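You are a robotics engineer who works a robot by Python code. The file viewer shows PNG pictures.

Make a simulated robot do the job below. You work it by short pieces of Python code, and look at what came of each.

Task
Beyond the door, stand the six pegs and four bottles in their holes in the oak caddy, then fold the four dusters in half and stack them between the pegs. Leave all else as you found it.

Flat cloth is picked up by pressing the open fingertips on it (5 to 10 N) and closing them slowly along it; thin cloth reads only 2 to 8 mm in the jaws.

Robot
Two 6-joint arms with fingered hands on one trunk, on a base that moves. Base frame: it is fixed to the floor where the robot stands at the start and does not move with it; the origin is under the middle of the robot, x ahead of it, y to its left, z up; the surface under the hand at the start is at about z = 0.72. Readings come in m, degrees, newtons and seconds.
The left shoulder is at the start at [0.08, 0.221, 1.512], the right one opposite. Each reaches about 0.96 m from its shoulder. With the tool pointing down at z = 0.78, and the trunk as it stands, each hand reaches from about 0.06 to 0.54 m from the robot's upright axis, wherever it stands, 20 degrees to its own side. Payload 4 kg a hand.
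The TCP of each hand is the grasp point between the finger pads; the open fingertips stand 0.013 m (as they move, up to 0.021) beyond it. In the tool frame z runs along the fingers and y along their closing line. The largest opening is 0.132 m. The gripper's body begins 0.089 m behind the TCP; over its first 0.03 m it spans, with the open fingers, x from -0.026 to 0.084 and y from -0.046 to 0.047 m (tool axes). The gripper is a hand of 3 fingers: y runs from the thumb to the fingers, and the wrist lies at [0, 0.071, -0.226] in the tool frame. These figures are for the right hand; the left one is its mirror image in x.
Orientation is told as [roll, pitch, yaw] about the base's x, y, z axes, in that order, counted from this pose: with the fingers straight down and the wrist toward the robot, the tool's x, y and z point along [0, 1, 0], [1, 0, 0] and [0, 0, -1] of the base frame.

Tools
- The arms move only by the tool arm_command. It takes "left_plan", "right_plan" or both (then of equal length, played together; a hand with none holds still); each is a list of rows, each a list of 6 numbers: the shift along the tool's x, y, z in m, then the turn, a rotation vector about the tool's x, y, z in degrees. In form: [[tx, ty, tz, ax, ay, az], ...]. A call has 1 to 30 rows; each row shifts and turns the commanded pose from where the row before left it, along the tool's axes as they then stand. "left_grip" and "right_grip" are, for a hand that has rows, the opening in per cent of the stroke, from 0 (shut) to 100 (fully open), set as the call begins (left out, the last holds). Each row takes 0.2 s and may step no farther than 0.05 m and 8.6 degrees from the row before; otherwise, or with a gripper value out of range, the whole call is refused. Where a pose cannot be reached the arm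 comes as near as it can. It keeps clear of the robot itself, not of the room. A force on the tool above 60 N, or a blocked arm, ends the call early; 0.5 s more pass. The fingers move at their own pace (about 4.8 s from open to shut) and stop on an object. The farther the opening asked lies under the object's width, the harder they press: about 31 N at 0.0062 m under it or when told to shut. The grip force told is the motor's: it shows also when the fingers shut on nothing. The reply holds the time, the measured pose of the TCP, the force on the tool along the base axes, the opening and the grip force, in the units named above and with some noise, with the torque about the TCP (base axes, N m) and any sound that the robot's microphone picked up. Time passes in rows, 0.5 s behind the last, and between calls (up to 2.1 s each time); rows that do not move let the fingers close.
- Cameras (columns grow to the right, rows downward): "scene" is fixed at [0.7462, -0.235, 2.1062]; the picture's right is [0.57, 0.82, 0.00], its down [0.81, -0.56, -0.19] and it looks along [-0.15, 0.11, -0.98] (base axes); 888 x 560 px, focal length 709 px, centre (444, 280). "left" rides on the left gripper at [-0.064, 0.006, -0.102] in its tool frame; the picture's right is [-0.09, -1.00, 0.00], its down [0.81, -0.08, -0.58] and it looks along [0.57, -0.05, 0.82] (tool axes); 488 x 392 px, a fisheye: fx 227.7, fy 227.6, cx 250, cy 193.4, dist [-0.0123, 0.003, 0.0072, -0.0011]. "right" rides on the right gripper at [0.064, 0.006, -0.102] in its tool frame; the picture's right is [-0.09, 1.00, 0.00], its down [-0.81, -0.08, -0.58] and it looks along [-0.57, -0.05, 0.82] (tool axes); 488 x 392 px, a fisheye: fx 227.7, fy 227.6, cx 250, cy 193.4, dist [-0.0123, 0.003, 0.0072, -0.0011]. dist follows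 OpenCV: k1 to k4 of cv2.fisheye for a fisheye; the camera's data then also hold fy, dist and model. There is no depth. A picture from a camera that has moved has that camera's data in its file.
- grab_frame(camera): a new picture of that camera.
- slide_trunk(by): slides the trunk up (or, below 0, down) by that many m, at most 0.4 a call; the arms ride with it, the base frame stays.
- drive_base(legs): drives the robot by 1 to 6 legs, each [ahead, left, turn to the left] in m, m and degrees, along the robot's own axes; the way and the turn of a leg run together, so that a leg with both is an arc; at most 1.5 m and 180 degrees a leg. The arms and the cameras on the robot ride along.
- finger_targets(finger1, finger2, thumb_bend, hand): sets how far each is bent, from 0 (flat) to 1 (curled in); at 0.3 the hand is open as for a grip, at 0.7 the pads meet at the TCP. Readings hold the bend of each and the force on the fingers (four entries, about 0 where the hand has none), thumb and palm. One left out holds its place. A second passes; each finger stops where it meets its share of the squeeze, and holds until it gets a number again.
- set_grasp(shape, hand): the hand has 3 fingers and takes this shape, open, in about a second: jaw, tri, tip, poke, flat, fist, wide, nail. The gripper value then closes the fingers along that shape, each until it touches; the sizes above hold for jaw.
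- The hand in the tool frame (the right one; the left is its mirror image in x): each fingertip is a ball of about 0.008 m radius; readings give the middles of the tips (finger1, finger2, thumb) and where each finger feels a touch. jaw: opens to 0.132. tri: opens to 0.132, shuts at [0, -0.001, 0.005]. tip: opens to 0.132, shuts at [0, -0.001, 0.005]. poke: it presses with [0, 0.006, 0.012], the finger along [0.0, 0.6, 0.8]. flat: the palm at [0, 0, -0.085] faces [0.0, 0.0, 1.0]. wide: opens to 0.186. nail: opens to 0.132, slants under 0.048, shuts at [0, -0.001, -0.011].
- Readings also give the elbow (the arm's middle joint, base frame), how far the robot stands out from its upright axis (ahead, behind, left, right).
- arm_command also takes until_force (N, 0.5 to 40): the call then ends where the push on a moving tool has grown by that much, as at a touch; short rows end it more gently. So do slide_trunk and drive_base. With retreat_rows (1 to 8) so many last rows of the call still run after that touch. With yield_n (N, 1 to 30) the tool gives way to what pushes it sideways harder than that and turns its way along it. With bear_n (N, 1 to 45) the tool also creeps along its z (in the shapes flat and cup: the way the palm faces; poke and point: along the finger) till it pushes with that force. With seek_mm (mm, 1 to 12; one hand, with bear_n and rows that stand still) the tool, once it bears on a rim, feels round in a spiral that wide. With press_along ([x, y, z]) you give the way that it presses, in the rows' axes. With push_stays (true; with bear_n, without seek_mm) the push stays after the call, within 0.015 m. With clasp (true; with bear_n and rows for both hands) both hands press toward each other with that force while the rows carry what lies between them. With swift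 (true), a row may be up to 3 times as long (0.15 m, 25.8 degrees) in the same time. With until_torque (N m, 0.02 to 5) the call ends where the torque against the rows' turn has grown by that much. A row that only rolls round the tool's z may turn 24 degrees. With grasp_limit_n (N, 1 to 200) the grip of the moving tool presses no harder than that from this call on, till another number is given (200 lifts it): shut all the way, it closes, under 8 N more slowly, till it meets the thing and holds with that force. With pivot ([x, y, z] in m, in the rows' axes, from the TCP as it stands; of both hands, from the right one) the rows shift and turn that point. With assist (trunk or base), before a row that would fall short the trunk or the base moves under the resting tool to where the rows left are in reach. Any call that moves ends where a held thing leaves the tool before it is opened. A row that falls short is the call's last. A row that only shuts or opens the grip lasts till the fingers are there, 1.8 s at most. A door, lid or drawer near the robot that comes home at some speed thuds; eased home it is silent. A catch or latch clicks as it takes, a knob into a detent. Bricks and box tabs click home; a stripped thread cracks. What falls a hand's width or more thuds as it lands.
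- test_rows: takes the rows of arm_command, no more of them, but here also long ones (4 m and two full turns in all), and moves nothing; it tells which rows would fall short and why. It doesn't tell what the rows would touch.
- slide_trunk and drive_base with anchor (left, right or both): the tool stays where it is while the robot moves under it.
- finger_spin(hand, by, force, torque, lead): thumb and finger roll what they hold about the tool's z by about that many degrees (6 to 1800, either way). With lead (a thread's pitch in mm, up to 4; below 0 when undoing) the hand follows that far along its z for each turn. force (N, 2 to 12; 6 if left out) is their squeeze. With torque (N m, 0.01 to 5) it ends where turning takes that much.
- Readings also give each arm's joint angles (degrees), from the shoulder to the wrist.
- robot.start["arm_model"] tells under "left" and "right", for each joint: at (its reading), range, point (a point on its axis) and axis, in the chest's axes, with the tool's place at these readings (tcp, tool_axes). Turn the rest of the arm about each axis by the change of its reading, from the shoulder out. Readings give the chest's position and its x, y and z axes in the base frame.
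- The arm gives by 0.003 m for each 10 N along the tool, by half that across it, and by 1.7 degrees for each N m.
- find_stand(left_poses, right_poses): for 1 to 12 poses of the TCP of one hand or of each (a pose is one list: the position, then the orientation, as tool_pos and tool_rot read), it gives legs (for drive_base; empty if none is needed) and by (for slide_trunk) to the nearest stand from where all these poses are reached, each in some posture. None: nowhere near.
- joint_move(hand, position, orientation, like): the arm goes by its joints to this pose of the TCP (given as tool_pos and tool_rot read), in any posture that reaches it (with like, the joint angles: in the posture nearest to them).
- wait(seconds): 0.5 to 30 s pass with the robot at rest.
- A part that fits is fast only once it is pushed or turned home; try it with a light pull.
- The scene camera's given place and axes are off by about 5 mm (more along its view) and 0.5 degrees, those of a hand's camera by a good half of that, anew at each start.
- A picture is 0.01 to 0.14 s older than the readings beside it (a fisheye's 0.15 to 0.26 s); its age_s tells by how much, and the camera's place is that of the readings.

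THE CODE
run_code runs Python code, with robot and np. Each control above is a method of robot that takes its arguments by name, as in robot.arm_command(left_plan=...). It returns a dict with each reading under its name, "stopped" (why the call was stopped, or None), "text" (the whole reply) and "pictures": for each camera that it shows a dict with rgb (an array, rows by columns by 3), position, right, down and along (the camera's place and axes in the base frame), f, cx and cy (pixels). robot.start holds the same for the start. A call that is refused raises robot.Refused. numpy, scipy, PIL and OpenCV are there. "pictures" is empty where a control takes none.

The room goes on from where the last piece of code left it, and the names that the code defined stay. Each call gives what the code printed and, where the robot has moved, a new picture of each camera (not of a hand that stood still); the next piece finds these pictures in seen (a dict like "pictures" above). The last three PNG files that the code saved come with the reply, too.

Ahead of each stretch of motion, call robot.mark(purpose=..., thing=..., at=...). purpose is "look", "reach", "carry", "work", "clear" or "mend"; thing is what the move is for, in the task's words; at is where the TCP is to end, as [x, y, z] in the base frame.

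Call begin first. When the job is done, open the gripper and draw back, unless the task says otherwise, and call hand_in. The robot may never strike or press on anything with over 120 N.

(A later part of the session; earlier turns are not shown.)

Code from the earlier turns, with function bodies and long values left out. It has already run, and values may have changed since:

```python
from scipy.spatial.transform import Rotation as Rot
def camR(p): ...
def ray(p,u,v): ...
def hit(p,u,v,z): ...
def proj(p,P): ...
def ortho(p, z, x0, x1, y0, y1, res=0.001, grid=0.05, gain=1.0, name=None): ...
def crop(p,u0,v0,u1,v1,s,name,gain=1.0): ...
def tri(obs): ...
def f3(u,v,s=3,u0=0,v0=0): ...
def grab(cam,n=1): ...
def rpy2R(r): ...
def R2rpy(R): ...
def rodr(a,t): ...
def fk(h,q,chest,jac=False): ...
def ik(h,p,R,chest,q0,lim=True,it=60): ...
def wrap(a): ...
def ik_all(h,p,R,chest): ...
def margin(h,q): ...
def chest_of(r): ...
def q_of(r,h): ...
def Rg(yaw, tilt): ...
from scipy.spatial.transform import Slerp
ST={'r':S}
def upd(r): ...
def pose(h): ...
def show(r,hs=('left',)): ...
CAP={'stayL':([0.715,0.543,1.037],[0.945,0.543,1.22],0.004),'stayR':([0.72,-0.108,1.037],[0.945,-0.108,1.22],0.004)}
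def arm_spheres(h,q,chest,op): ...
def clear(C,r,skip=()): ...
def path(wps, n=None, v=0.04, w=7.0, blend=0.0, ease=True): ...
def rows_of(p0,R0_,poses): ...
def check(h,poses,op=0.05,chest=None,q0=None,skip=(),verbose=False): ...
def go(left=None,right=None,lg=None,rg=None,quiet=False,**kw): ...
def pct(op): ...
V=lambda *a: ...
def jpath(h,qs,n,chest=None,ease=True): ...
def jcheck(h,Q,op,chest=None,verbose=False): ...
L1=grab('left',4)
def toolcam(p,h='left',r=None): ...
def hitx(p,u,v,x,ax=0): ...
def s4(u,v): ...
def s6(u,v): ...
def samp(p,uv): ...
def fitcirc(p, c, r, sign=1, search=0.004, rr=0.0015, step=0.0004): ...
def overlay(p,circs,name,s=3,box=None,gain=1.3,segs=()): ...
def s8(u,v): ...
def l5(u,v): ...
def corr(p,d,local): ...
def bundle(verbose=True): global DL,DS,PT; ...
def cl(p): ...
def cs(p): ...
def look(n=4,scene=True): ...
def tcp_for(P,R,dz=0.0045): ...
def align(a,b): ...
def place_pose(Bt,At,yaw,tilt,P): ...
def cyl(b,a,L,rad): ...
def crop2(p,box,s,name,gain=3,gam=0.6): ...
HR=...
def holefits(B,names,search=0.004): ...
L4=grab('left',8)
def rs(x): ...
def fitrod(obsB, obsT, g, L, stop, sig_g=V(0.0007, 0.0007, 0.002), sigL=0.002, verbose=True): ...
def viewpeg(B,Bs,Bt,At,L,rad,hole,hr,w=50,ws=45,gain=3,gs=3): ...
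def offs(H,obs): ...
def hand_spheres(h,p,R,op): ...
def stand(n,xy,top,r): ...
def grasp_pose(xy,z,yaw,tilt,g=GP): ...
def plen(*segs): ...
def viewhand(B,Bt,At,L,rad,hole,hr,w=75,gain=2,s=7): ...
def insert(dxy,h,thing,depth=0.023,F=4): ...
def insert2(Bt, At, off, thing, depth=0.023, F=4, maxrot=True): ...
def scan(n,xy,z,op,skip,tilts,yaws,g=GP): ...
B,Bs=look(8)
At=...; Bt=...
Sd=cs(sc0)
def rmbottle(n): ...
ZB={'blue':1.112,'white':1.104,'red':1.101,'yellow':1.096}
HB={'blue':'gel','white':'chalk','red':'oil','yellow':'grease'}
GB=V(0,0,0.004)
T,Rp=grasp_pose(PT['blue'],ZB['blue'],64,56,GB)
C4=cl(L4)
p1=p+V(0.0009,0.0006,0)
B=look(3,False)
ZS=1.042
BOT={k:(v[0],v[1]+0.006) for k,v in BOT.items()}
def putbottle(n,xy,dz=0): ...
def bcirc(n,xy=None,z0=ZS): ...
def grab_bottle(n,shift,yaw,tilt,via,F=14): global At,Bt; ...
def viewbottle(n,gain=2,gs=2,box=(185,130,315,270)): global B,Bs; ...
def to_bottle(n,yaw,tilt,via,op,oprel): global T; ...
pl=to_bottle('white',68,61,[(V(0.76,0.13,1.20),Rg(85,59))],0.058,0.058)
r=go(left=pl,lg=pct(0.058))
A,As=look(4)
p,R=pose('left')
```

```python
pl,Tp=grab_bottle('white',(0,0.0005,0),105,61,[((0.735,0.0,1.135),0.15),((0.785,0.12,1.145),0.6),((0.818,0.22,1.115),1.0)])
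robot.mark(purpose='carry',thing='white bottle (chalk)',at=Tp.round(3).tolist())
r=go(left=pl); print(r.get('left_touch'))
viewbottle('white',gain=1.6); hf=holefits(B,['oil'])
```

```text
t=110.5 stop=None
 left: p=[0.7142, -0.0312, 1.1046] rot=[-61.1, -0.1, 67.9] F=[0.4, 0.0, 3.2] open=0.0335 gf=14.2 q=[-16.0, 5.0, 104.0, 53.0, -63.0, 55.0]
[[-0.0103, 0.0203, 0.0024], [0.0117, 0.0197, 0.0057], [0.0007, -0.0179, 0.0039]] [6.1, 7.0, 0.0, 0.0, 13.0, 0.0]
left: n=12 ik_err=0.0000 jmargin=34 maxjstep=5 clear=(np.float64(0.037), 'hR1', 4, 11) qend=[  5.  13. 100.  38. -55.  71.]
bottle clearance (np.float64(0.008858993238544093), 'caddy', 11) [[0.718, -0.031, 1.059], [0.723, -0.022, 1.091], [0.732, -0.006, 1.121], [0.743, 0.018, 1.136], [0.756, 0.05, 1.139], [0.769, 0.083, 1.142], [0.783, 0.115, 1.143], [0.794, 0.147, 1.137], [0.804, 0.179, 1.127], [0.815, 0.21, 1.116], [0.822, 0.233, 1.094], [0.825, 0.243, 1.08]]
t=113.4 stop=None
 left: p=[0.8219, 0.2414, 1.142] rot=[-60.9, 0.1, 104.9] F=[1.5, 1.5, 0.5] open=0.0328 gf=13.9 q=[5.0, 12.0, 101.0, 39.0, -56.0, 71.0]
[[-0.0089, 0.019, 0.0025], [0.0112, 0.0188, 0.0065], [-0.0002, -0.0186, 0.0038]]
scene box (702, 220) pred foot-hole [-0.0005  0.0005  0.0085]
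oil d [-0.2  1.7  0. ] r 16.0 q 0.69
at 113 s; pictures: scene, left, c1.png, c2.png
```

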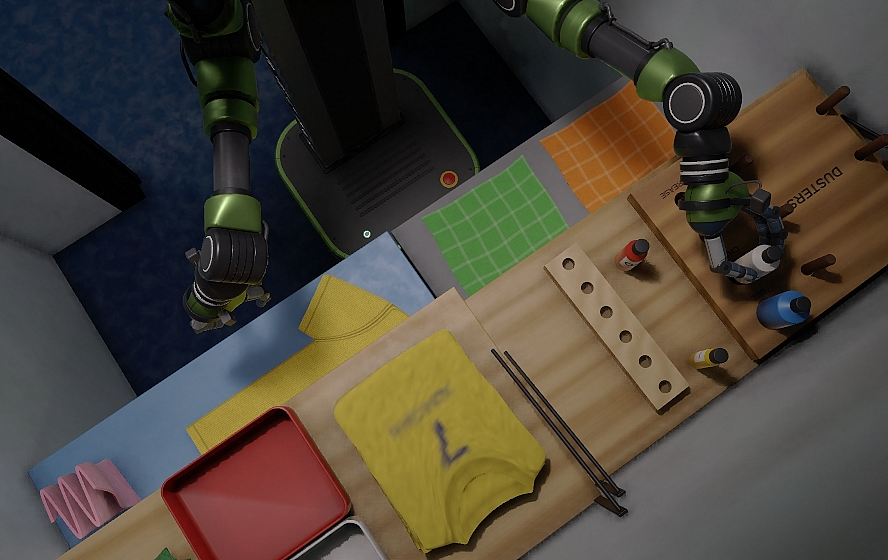

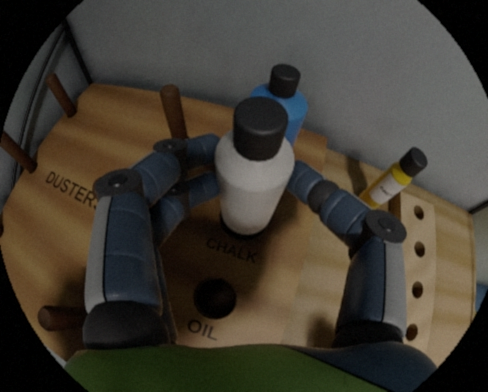

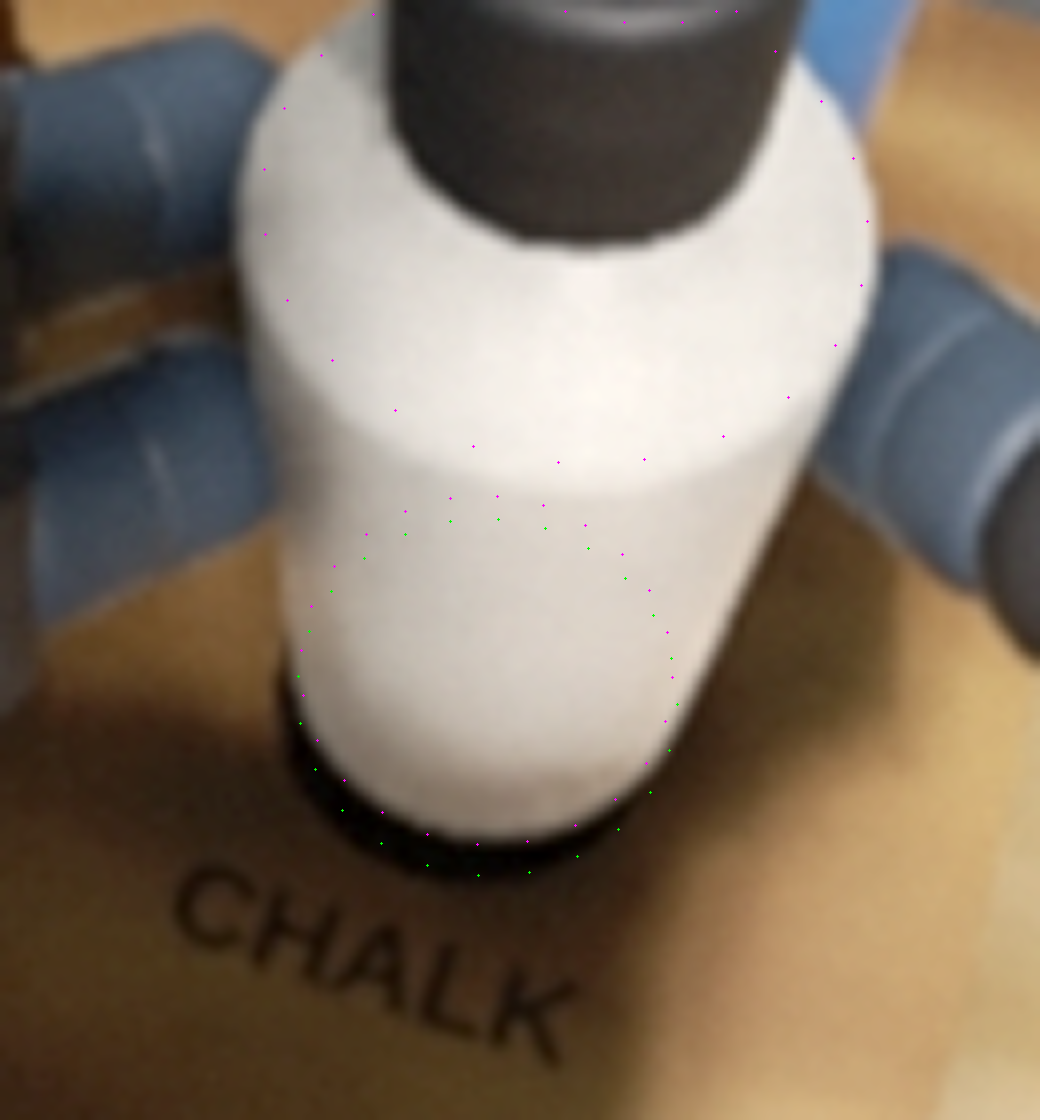

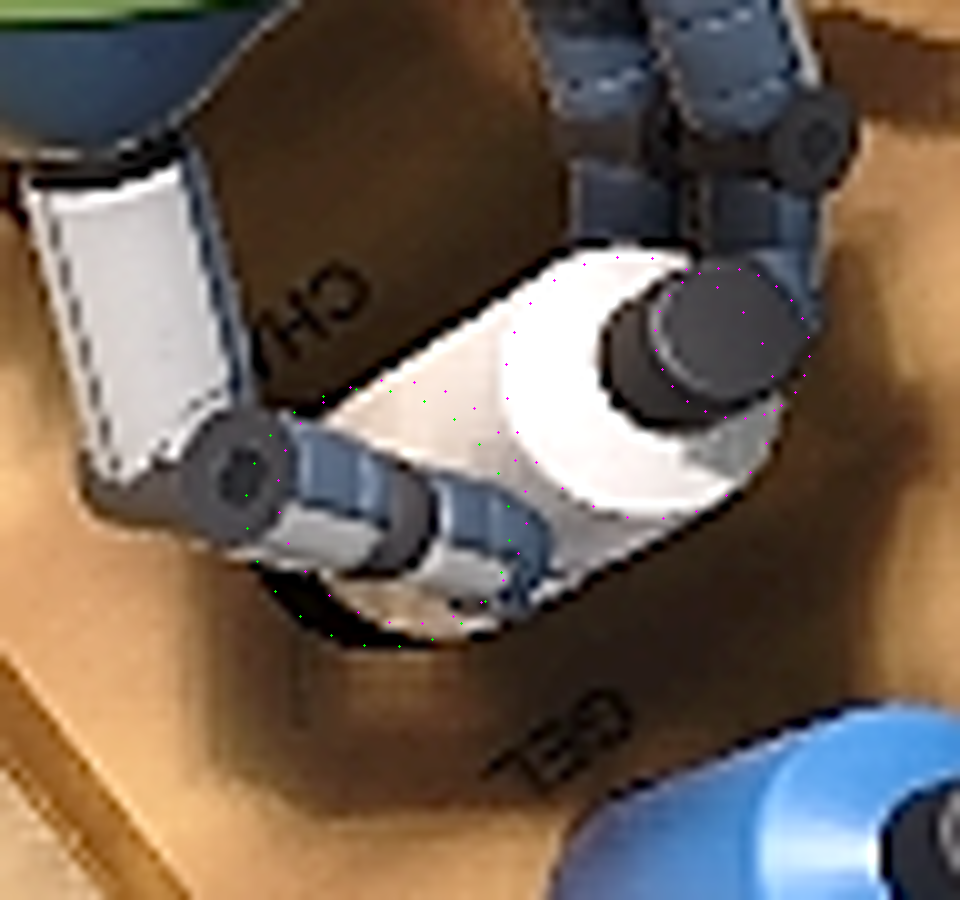

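```python
p0,_=pose('left')
r=insert((-0.0006,0.0010),0.0085,'white bottle (chalk)')
dep=p0[2]-r['left_tool_pos'][2]-0.0085
assert dep>0.0185
putbottle('white',PT['chalk'],0.0076)
pl=to_bottle('red',97,65,[],0.052,0.052)
robot.mark(purpose='reach',thing='red bottle',at=T.round(3).tolist())
r=go(left=pl,lg=pct(0.052)); print(T)
A,As=look(4)
p,R=pose('left'); print('in tool',R.T@(V(*PT['red'][:2],ZB['red'])-p))
overlay(A,bcirc('red'),'c1.png',4,(140,60,360,290),gain=1.2)
```

```text
t=115.7 stop=stopped in row 8 (left hand): the force on the tool changed by as much as was asked; the commanded pose now lies on the row's line, as far along as the tool got
 left: p=[0.8222, 0.2423, 1.1125] rot=[-60.8, 0.1, 105.0] F=[1.4, -0.8, 3.1] open=0.0328 gf=14.2 q=[5.0, 11.0, 97.0, 41.0, -52.0, 68.0]
depth in hole 0.021 [[-0.0099, 0.0185, 0.0028], [0.0111, 0.0189, 0.006], [-0.0005, -0.0179, 0.004]]
left: n=11 ik_err=0.0000 jmargin=23 maxjstep=7 clear=(np.float64(-0.005), 'redcap', 23, 6) qend=[ -9.  -6. 113.  37. -44.  69.]
left: n=6 ik_err=0.0000 jmargin=23 maxjstep=20 clear=(np.float64(0.025), 'caddy', 5, 5) qend=[ -9.  -6. 113.  37. -44.  69.]
t=119.4 stop=None
 left: p=[0.7085, 0.1211, 1.1022] rot=[-65.3, 0.0, 97.1] F=[1.6, 1.2, 2.4] open=0.0515 gf=0.0 q=[-9.0, -6.0, 113.0, 37.0, -44.0, 69.0]
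[0.71003703 0.12035519 1.10269047]
in tool [-0.00102353 -0.00093541  0.00509705]
at 119 s; pictures: scene, left, c1.png
```

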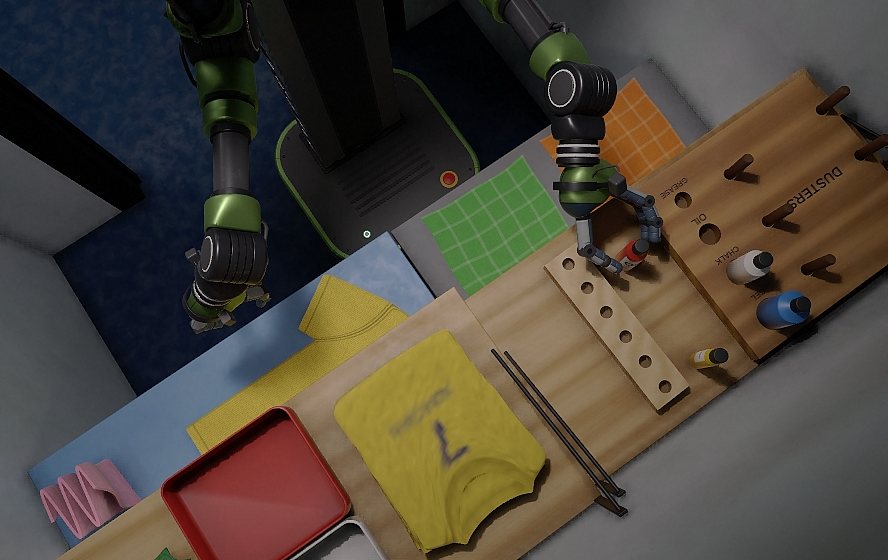

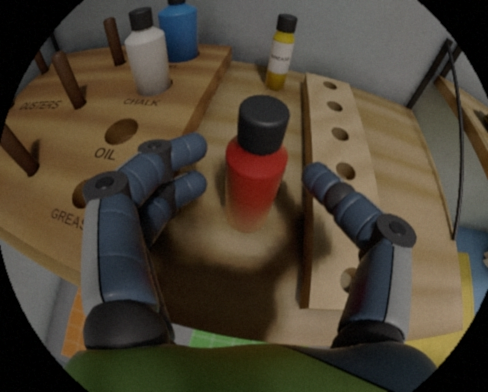

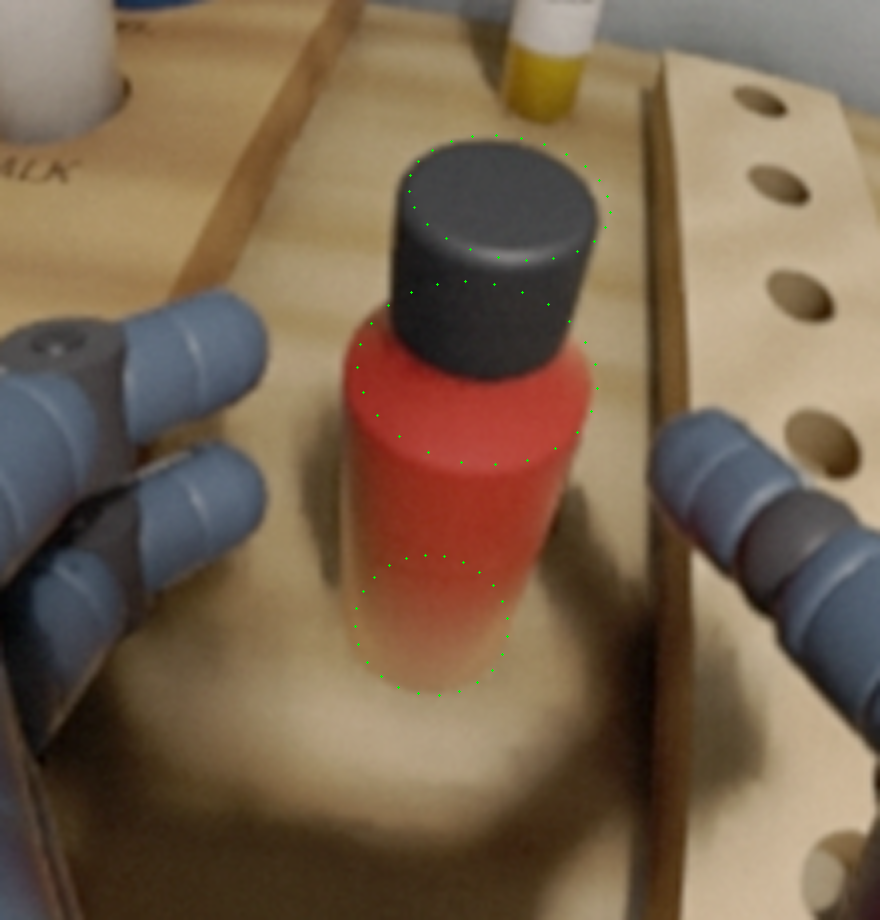

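```python
_check=check
def check(h,poses,op=0.05,chest=None,q0=None,skip=(),verbose=False,minc=0.002):
    chest=chest or chest_of(ST['r']); q=q_of(ST['r'],h) if q0 is None else q0
    worst=(9,);mm=999;me=0;qs=[];mj=0
    for i,(p,R) in enumerate(poses):
        qn,e=ik(h,p,R,chest,q); mj=max(mj,np.abs(qn-q).max()); q=qn; qs.append(q); c=clear(*arm_spheres(h,q,chest,op),skip=skip)
        if verbose: print(i,p.round(3),q.round(0),round(e,4),round(c[0],3),c[1:])
        if c[0]<worst[0]: worst=(round(float(c[0]),3),c[1],c[2],i)
        mm=min(mm,margin(h,q)); me=max(me,e)
    print(f'{h}: n={len(poses)} ik_err={me:.4f} jmargin={mm:.0f} maxjstep={mj:.0f} clear={worst} qend={q.round(0)}')
    if minc is not None: assert worst[0]>=minc and me<0.002, 'path check failed'
    return qs
pl,Tp=grab_bottle('red',(0,0.0003,0.0005),103,65,[((0.722,0.145,1.105),0.3),((0.748,0.22,1.105),1.0)])
robot.mark(purpose='carry',thing='red bottle (oil)',at=Tp.round(3).tolist())
r=go(left=pl); print(r.get('left_touch'))
viewbottle('red',gain=1.8); hf=holefits(B,['grease'])
```

```text
t=121.9 stop=None
 left: p=[0.7096, 0.1208, 1.1014] rot=[-65.3, 0.0, 97.1] F=[0.9, 1.5, 2.4] open=0.0269 gf=14.2 q=[-9.0, -6.0, 113.0, 37.0, -44.0, 69.0]
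[[-0.0118, 0.0177, 0.0042], [0.0119, 0.0163, 0.0061], [-0.0001, -0.013, 0.0041]] [6.3, 6.7, 0.0, 0.0, 12.9, 0.1]
left: n=6 ik_err=0.0000 jmargin=28 maxjstep=5 clear=(0.034, 'hR0', 3, 5) qend=[  6.   1. 112.  43. -54.  64.]
bottle clearance (np.float64(0.008842941696899954), 'caddy', 5) [[0.713, 0.124, 1.06], [0.719, 0.137, 1.092], [0.729, 0.166, 1.105], [0.741, 0.2, 1.105], [0.751, 0.231, 1.093], [0.755, 0.243, 1.08]]
t=123.7 stop=None
 left: p=[0.7519, 0.2401, 1.1397] rot=[-65.4, -0.2, 103.1] F=[1.6, 1.7, 1.1] open=0.0269 gf=13.7 q=[6.0, 1.0, 112.0, 43.0, -54.0, 64.0]
[[-0.0112, 0.017, 0.0039], [0.0117, 0.0159, 0.0062], [0.0005, -0.0142, 0.0036]]
scene box (671, 181) pred foot-hole [-0.0002  0.0004  0.0095]
grease d [-1.4  0.1  0. ] r 12.8 q 0.58
at 124 s; pictures: scene, left, c1.png, c2.png
```

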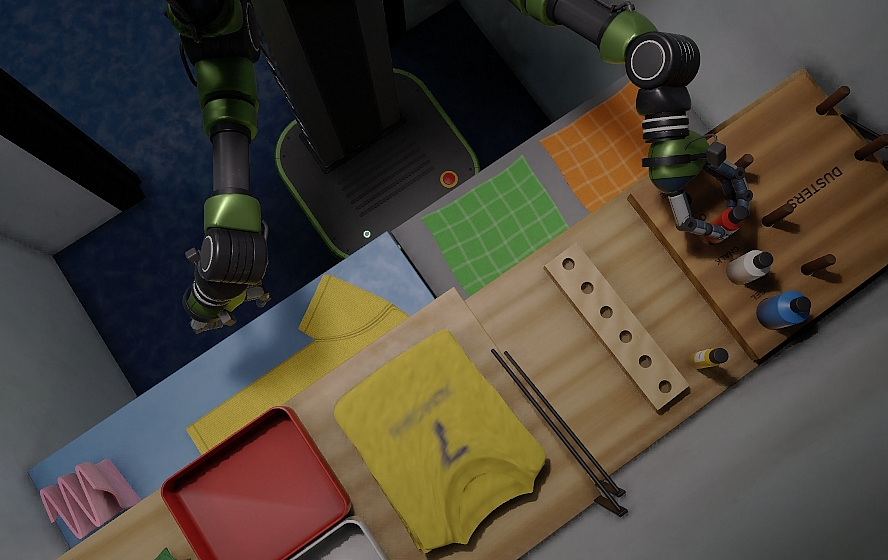

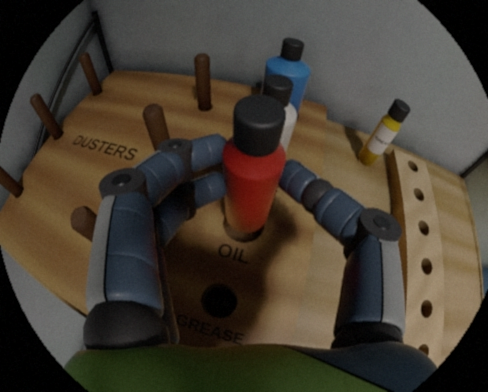

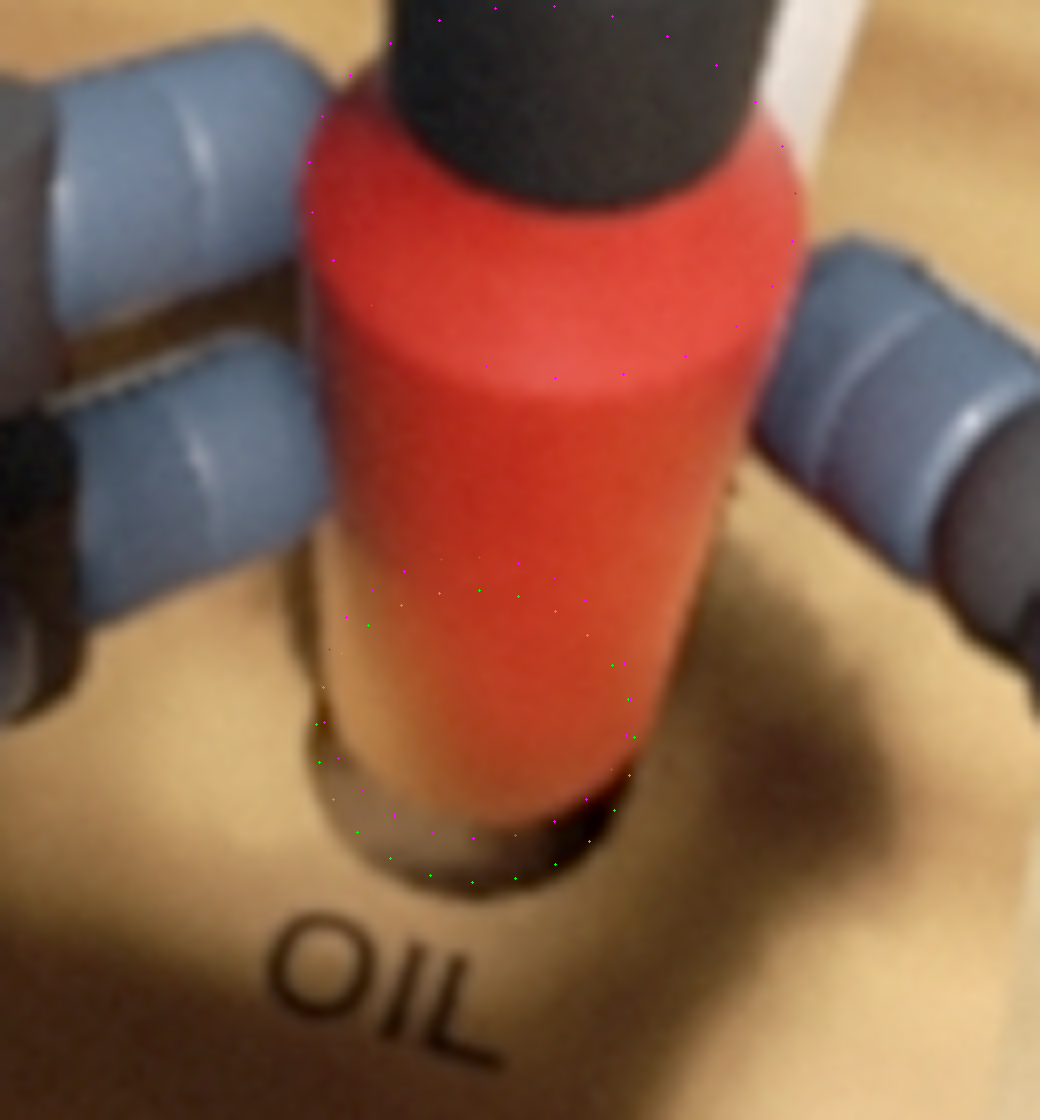

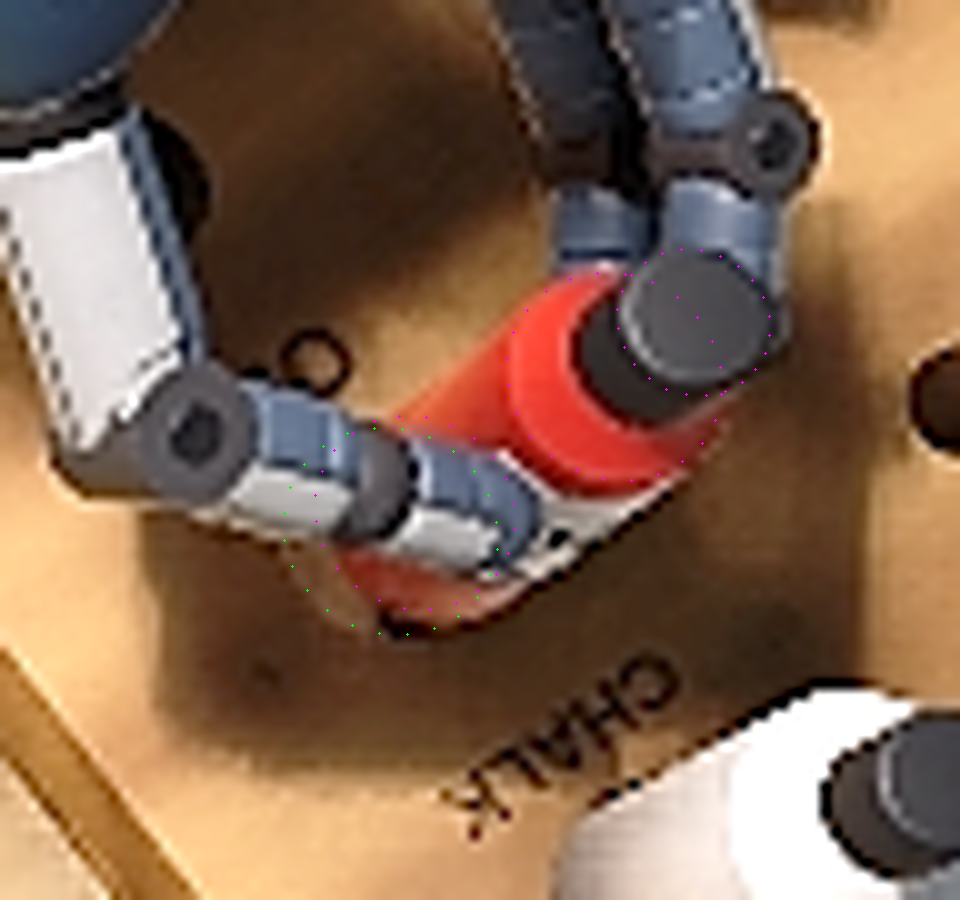

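```python
p0,_=pose('left')
r=insert((-0.0023,-0.0002),0.0095,'red bottle (oil)')
dep=p0[2]-r['left_tool_pos'][2]-0.0095
assert dep>0.0185
putbottle('red',PT['oil'],0.0076)
p,R=pose('left'); back=-V(R[0,2],R[1,2],0); back/=np.linalg.norm(back)
ZB['yellow']=1.0955
T,Rp=grasp_pose(PT['yellow'],ZB['yellow'],99,69,GB); fw=V(Rp[0,2],Rp[1,2],0)
pl=[(p,R),(p,R)]+path([(p,R),(p+back*0.035+V(0,0,0.025),R),(p+back*0.04+V(0,-0.03,0.075),R),(V(0.79,0.125,1.17),Rg(100,68)),(T-fw*0.04+V(0,0,0.02),Rp),(T,Rp)],v=0.04,w=7.5,blend=0.6)
check('left',pl,0.048)
robot.mark(purpose='reach',thing='yellow bottle',at=T.round(3).tolist())
r=go(left=pl,lg=pct(0.048)); print(T)
A,As=look(4)
p,R=pose('left'); print('in tool',R.T@(V(*PT['yellow'][:2],ZB['yellow'])-p))
overlay(A,bcirc('yellow'),'c1.png',4,(140,60,360,290),gain=1.6)
```

```text
t=126.2 stop=stopped in row 9 (left hand): the force on the tool changed by as much as was asked; the commanded pose now lies on the row's line, as far along as the tool got
 left: p=[0.7507, 0.2395, 1.1092] rot=[-65.4, -0.3, 103.2] F=[2.2, 1.2, 2.8] open=0.0265 gf=14.0 q=[6.0, -1.0, 109.0, 46.0, -51.0, 60.0]
depth in hole 0.021 [[-0.0108, 0.016, 0.0049], [0.0107, 0.0159, 0.0055], [0.0005, -0.0136, 0.0044]]
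left: n=12 ik_err=0.0000 jmargin=25 maxjstep=10 clear=(0.007, 'red', 15, 0) qend=[ -8.  21.  76.  47. -34.  54.]
t=130.1 stop=None
 left: p=[0.8905, 0.1165, 1.0968] rot=[-68.9, 0.2, 98.8] F=[2.1, 1.8, 2.3] open=0.048 gf=0.0 q=[-7.0, 20.0, 77.0, 48.0, -34.0, 54.0]
[0.89159174 0.11676949 1.09693347]
in tool [-0.00053511  0.00011687  0.00499679]
at 130 s; pictures: scene, left, c1.png
```

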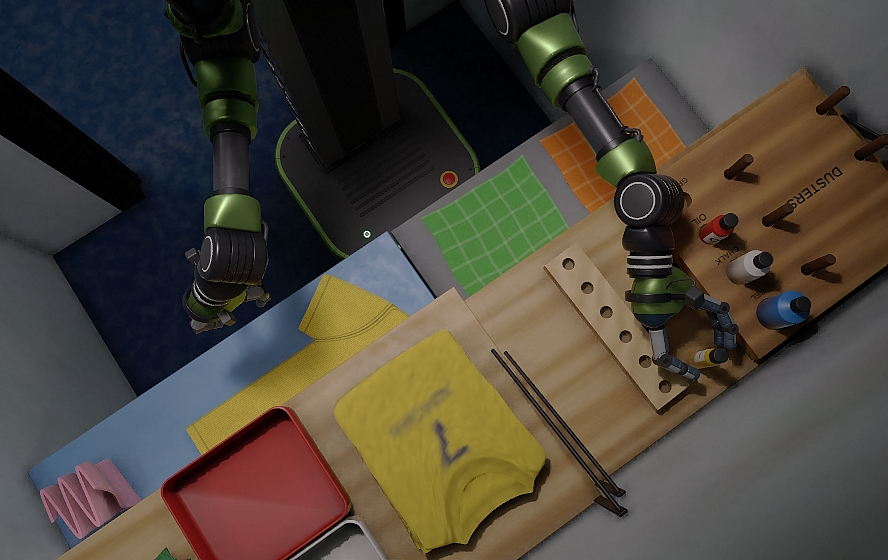

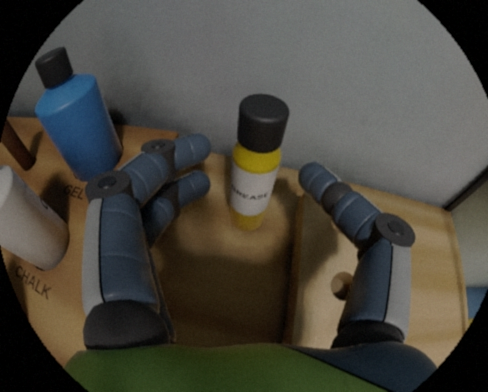

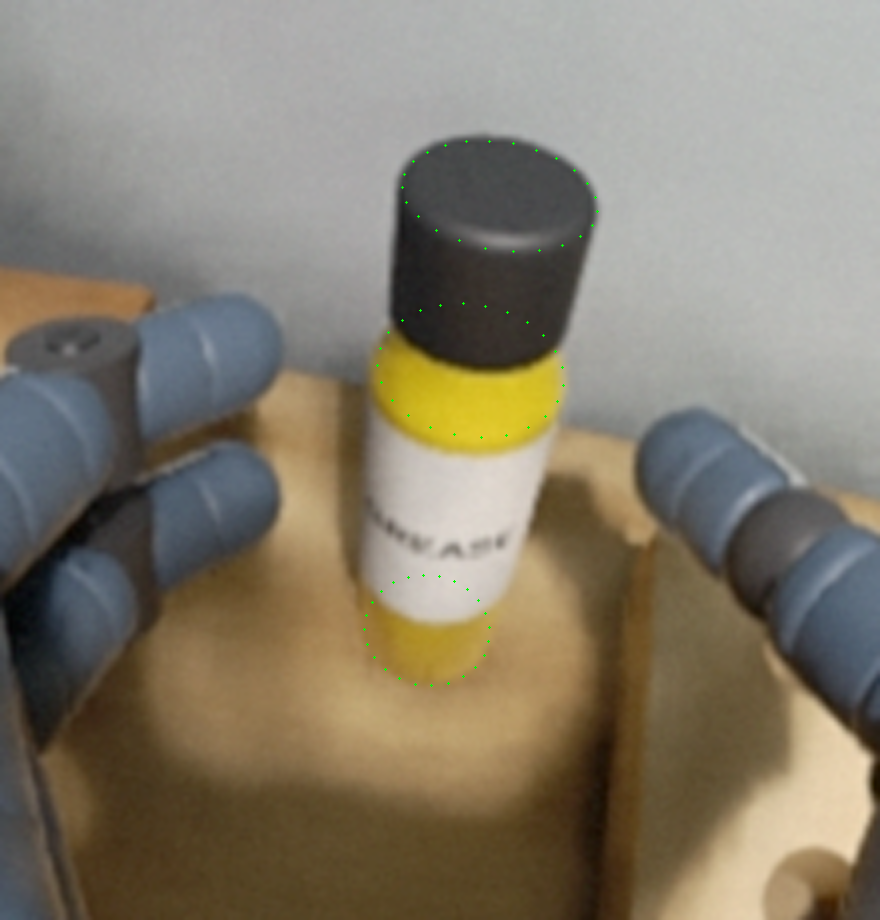

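```python
pl,Tp=grab_bottle('yellow',(0.0005,0.0003,0.001),101,69,[((0.85,0.118,1.09),0.2),((0.725,0.14,1.10),0.7),((0.688,0.205,1.10),1.0)])
robot.mark(purpose='carry',thing='yellow bottle (grease)',at=Tp.round(3).tolist())
r=go(left=pl); print(r.get('left_touch'))
viewbottle('yellow',gain=1.8)
```

```text
t=131.9 stop=None
 left: p=[0.8909, 0.1167, 1.0958] rot=[-68.9, 0.2, 98.8] F=[2.2, 2.0, 2.7] open=0.0199 gf=13.6 q=[-7.0, 20.0, 77.0, 48.0, -34.0, 54.0]
[[-0.0109, 0.0131, 0.003], [0.0102, 0.0134, 0.0072], [0.0002, -0.0099, 0.0041]] [5.5, 6.9, 0.0, 0.1, 12.5, 0.0]
left: n=10 ik_err=0.0000 jmargin=25 maxjstep=8 clear=(0.041, 'red', 23, 9) qend=[  9. -10. 120.  51. -53.  55.]
bottle clearance (np.float64(0.00892063118697256), 'caddy', 9) [[0.894, 0.119, 1.059], [0.872, 0.118, 1.081], [0.838, 0.12, 1.09], [0.803, 0.126, 1.094], [0.768, 0.132, 1.097], [0.734, 0.141, 1.099], [0.711, 0.164, 1.1], [0.695, 0.196, 1.099], [0.69, 0.227, 1.088], [0.691, 0.243, 1.08]]
t=134.6 stop=None
 left: p=[0.6878, 0.2403, 1.134] rot=[-68.7, 0.0, 100.8] F=[2.4, 1.3, 1.7] open=0.0195 gf=13.9 q=[10.0, -10.0, 120.0, 51.0, -54.0, 55.0]
[[-0.0115, 0.0136, 0.0029], [0.0111, 0.0129, 0.0067], [-0.0003, -0.0097, 0.0045]]
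scene box (643, 146) pred foot-hole [-0.0001  0.      0.0093]
at 135 s; pictures: scene, left, c1.png, c2.png
```

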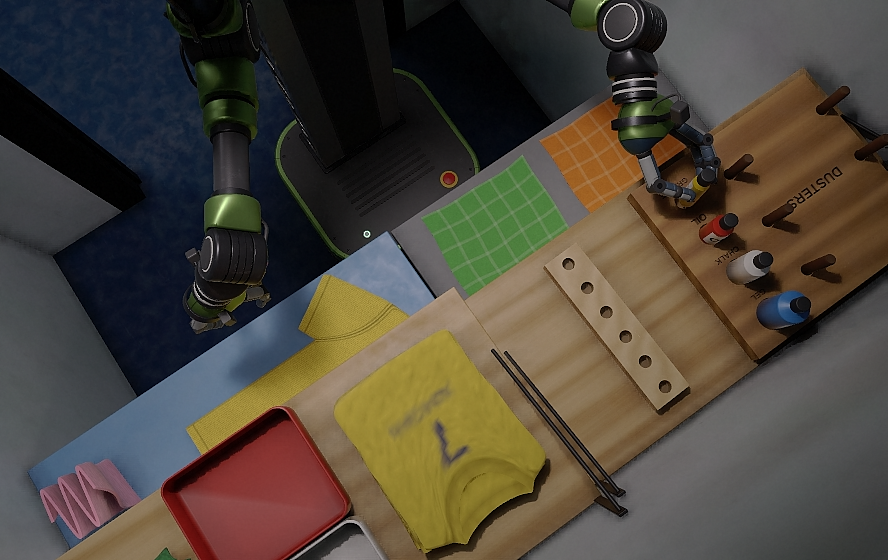

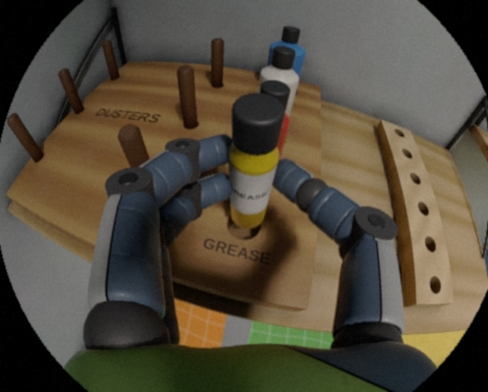

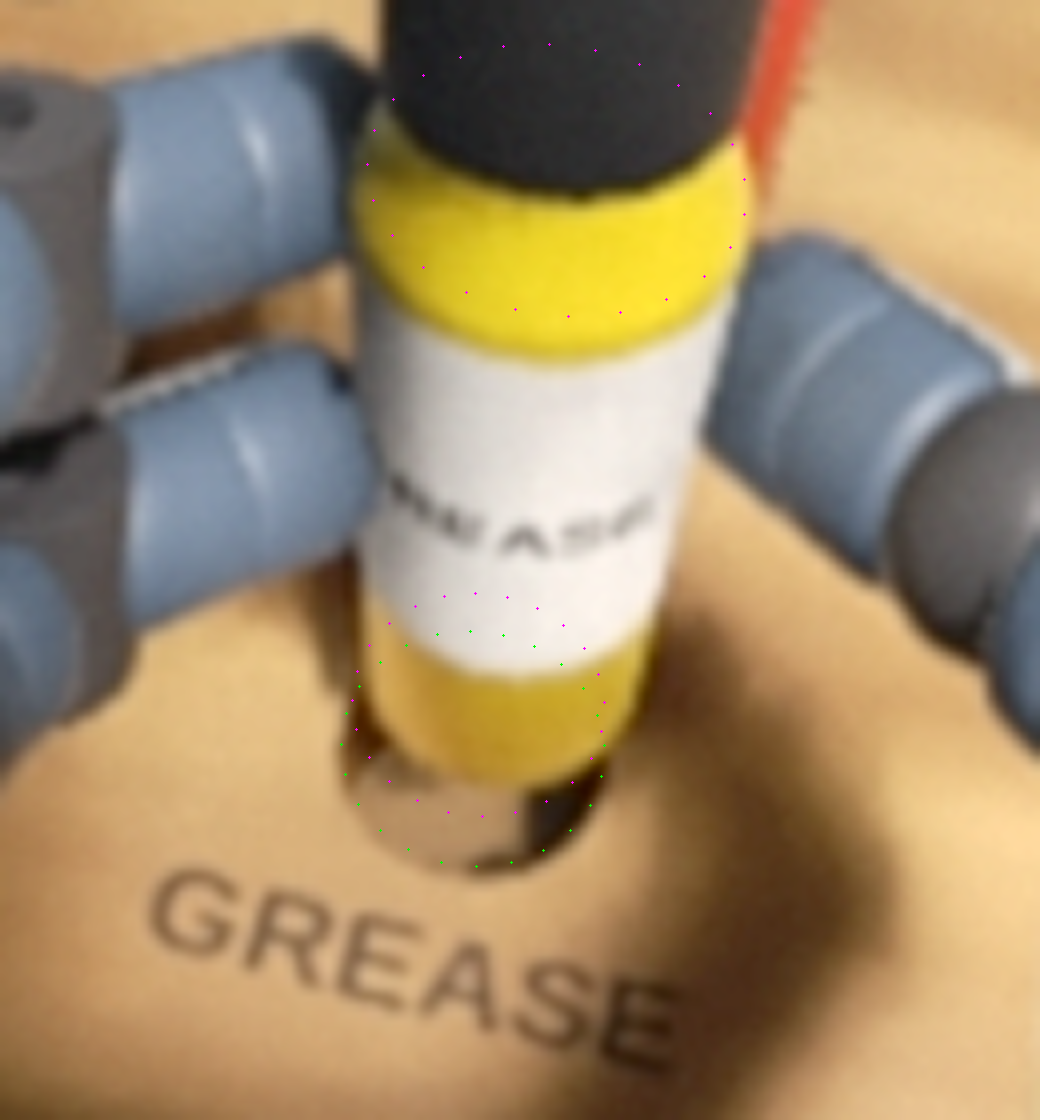

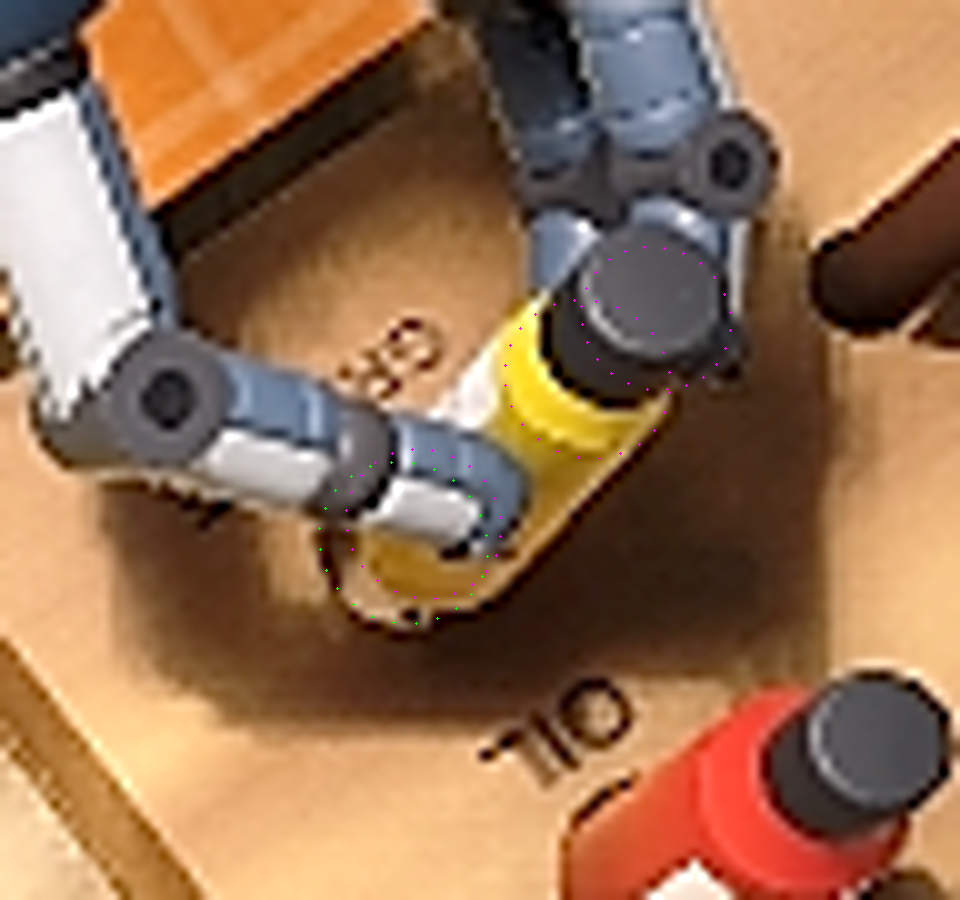

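```python
p,R=pose('left')
a=V(-0.0062,0.0035,0.095); a/=np.linalg.norm(a); At=R.T@a; Bt=Bt+R.T@V(0.003,-0.0014,0)
r=insert2(Bt,At,V(0.0034,-0.001,0.0093),'yellow bottle (grease)')
putbottle('yellow',PT['grease'],0.0076)
B,Bs=look(4)
ortho(Bs,0.72,0.36,0.68,-0.15,0.57,res=0.0006,grid=0.05,name='o.png',gain=1.2)
ortho(Sd,0.72,0.36,0.68,-0.15,0.57,res=0.0006,grid=0.05,name='o2.png',gain=1.2)
ortho(cl(L1),0.72,0.36,0.96,-0.15,0.57,res=0.0008,grid=0.05,name='o3.png',gain=1.2)
```

```text
left: n=9 ik_err=0.0001 jmargin=27 maxjstep=3 clear=(0.04, 'red', 23, 1) qend=[  8. -10. 116.  48. -53.  55.]
t=137.2 stop=stopped in row 9 (left hand): the force on the tool changed by as much as was asked; the commanded pose now lies on the row's line, as far along as the tool got
 left: p=[0.6886, 0.2396, 1.1036] rot=[-65.5, -2.4, 101.1] F=[1.7, 2.4, 2.6] open=0.0187 gf=13.6 q=[8.0, -10.0, 117.0, 48.0, -54.0, 56.0]
foot-hole [ 0.0008 -0.     -0.0213] [[-0.0107, 0.0124, 0.0032], [0.0115, 0.0116, 0.0071], [0.0001, -0.0105, 0.0046]]
at 137 s; pictures: scene, left, o.png, o2.png, o3.png
```

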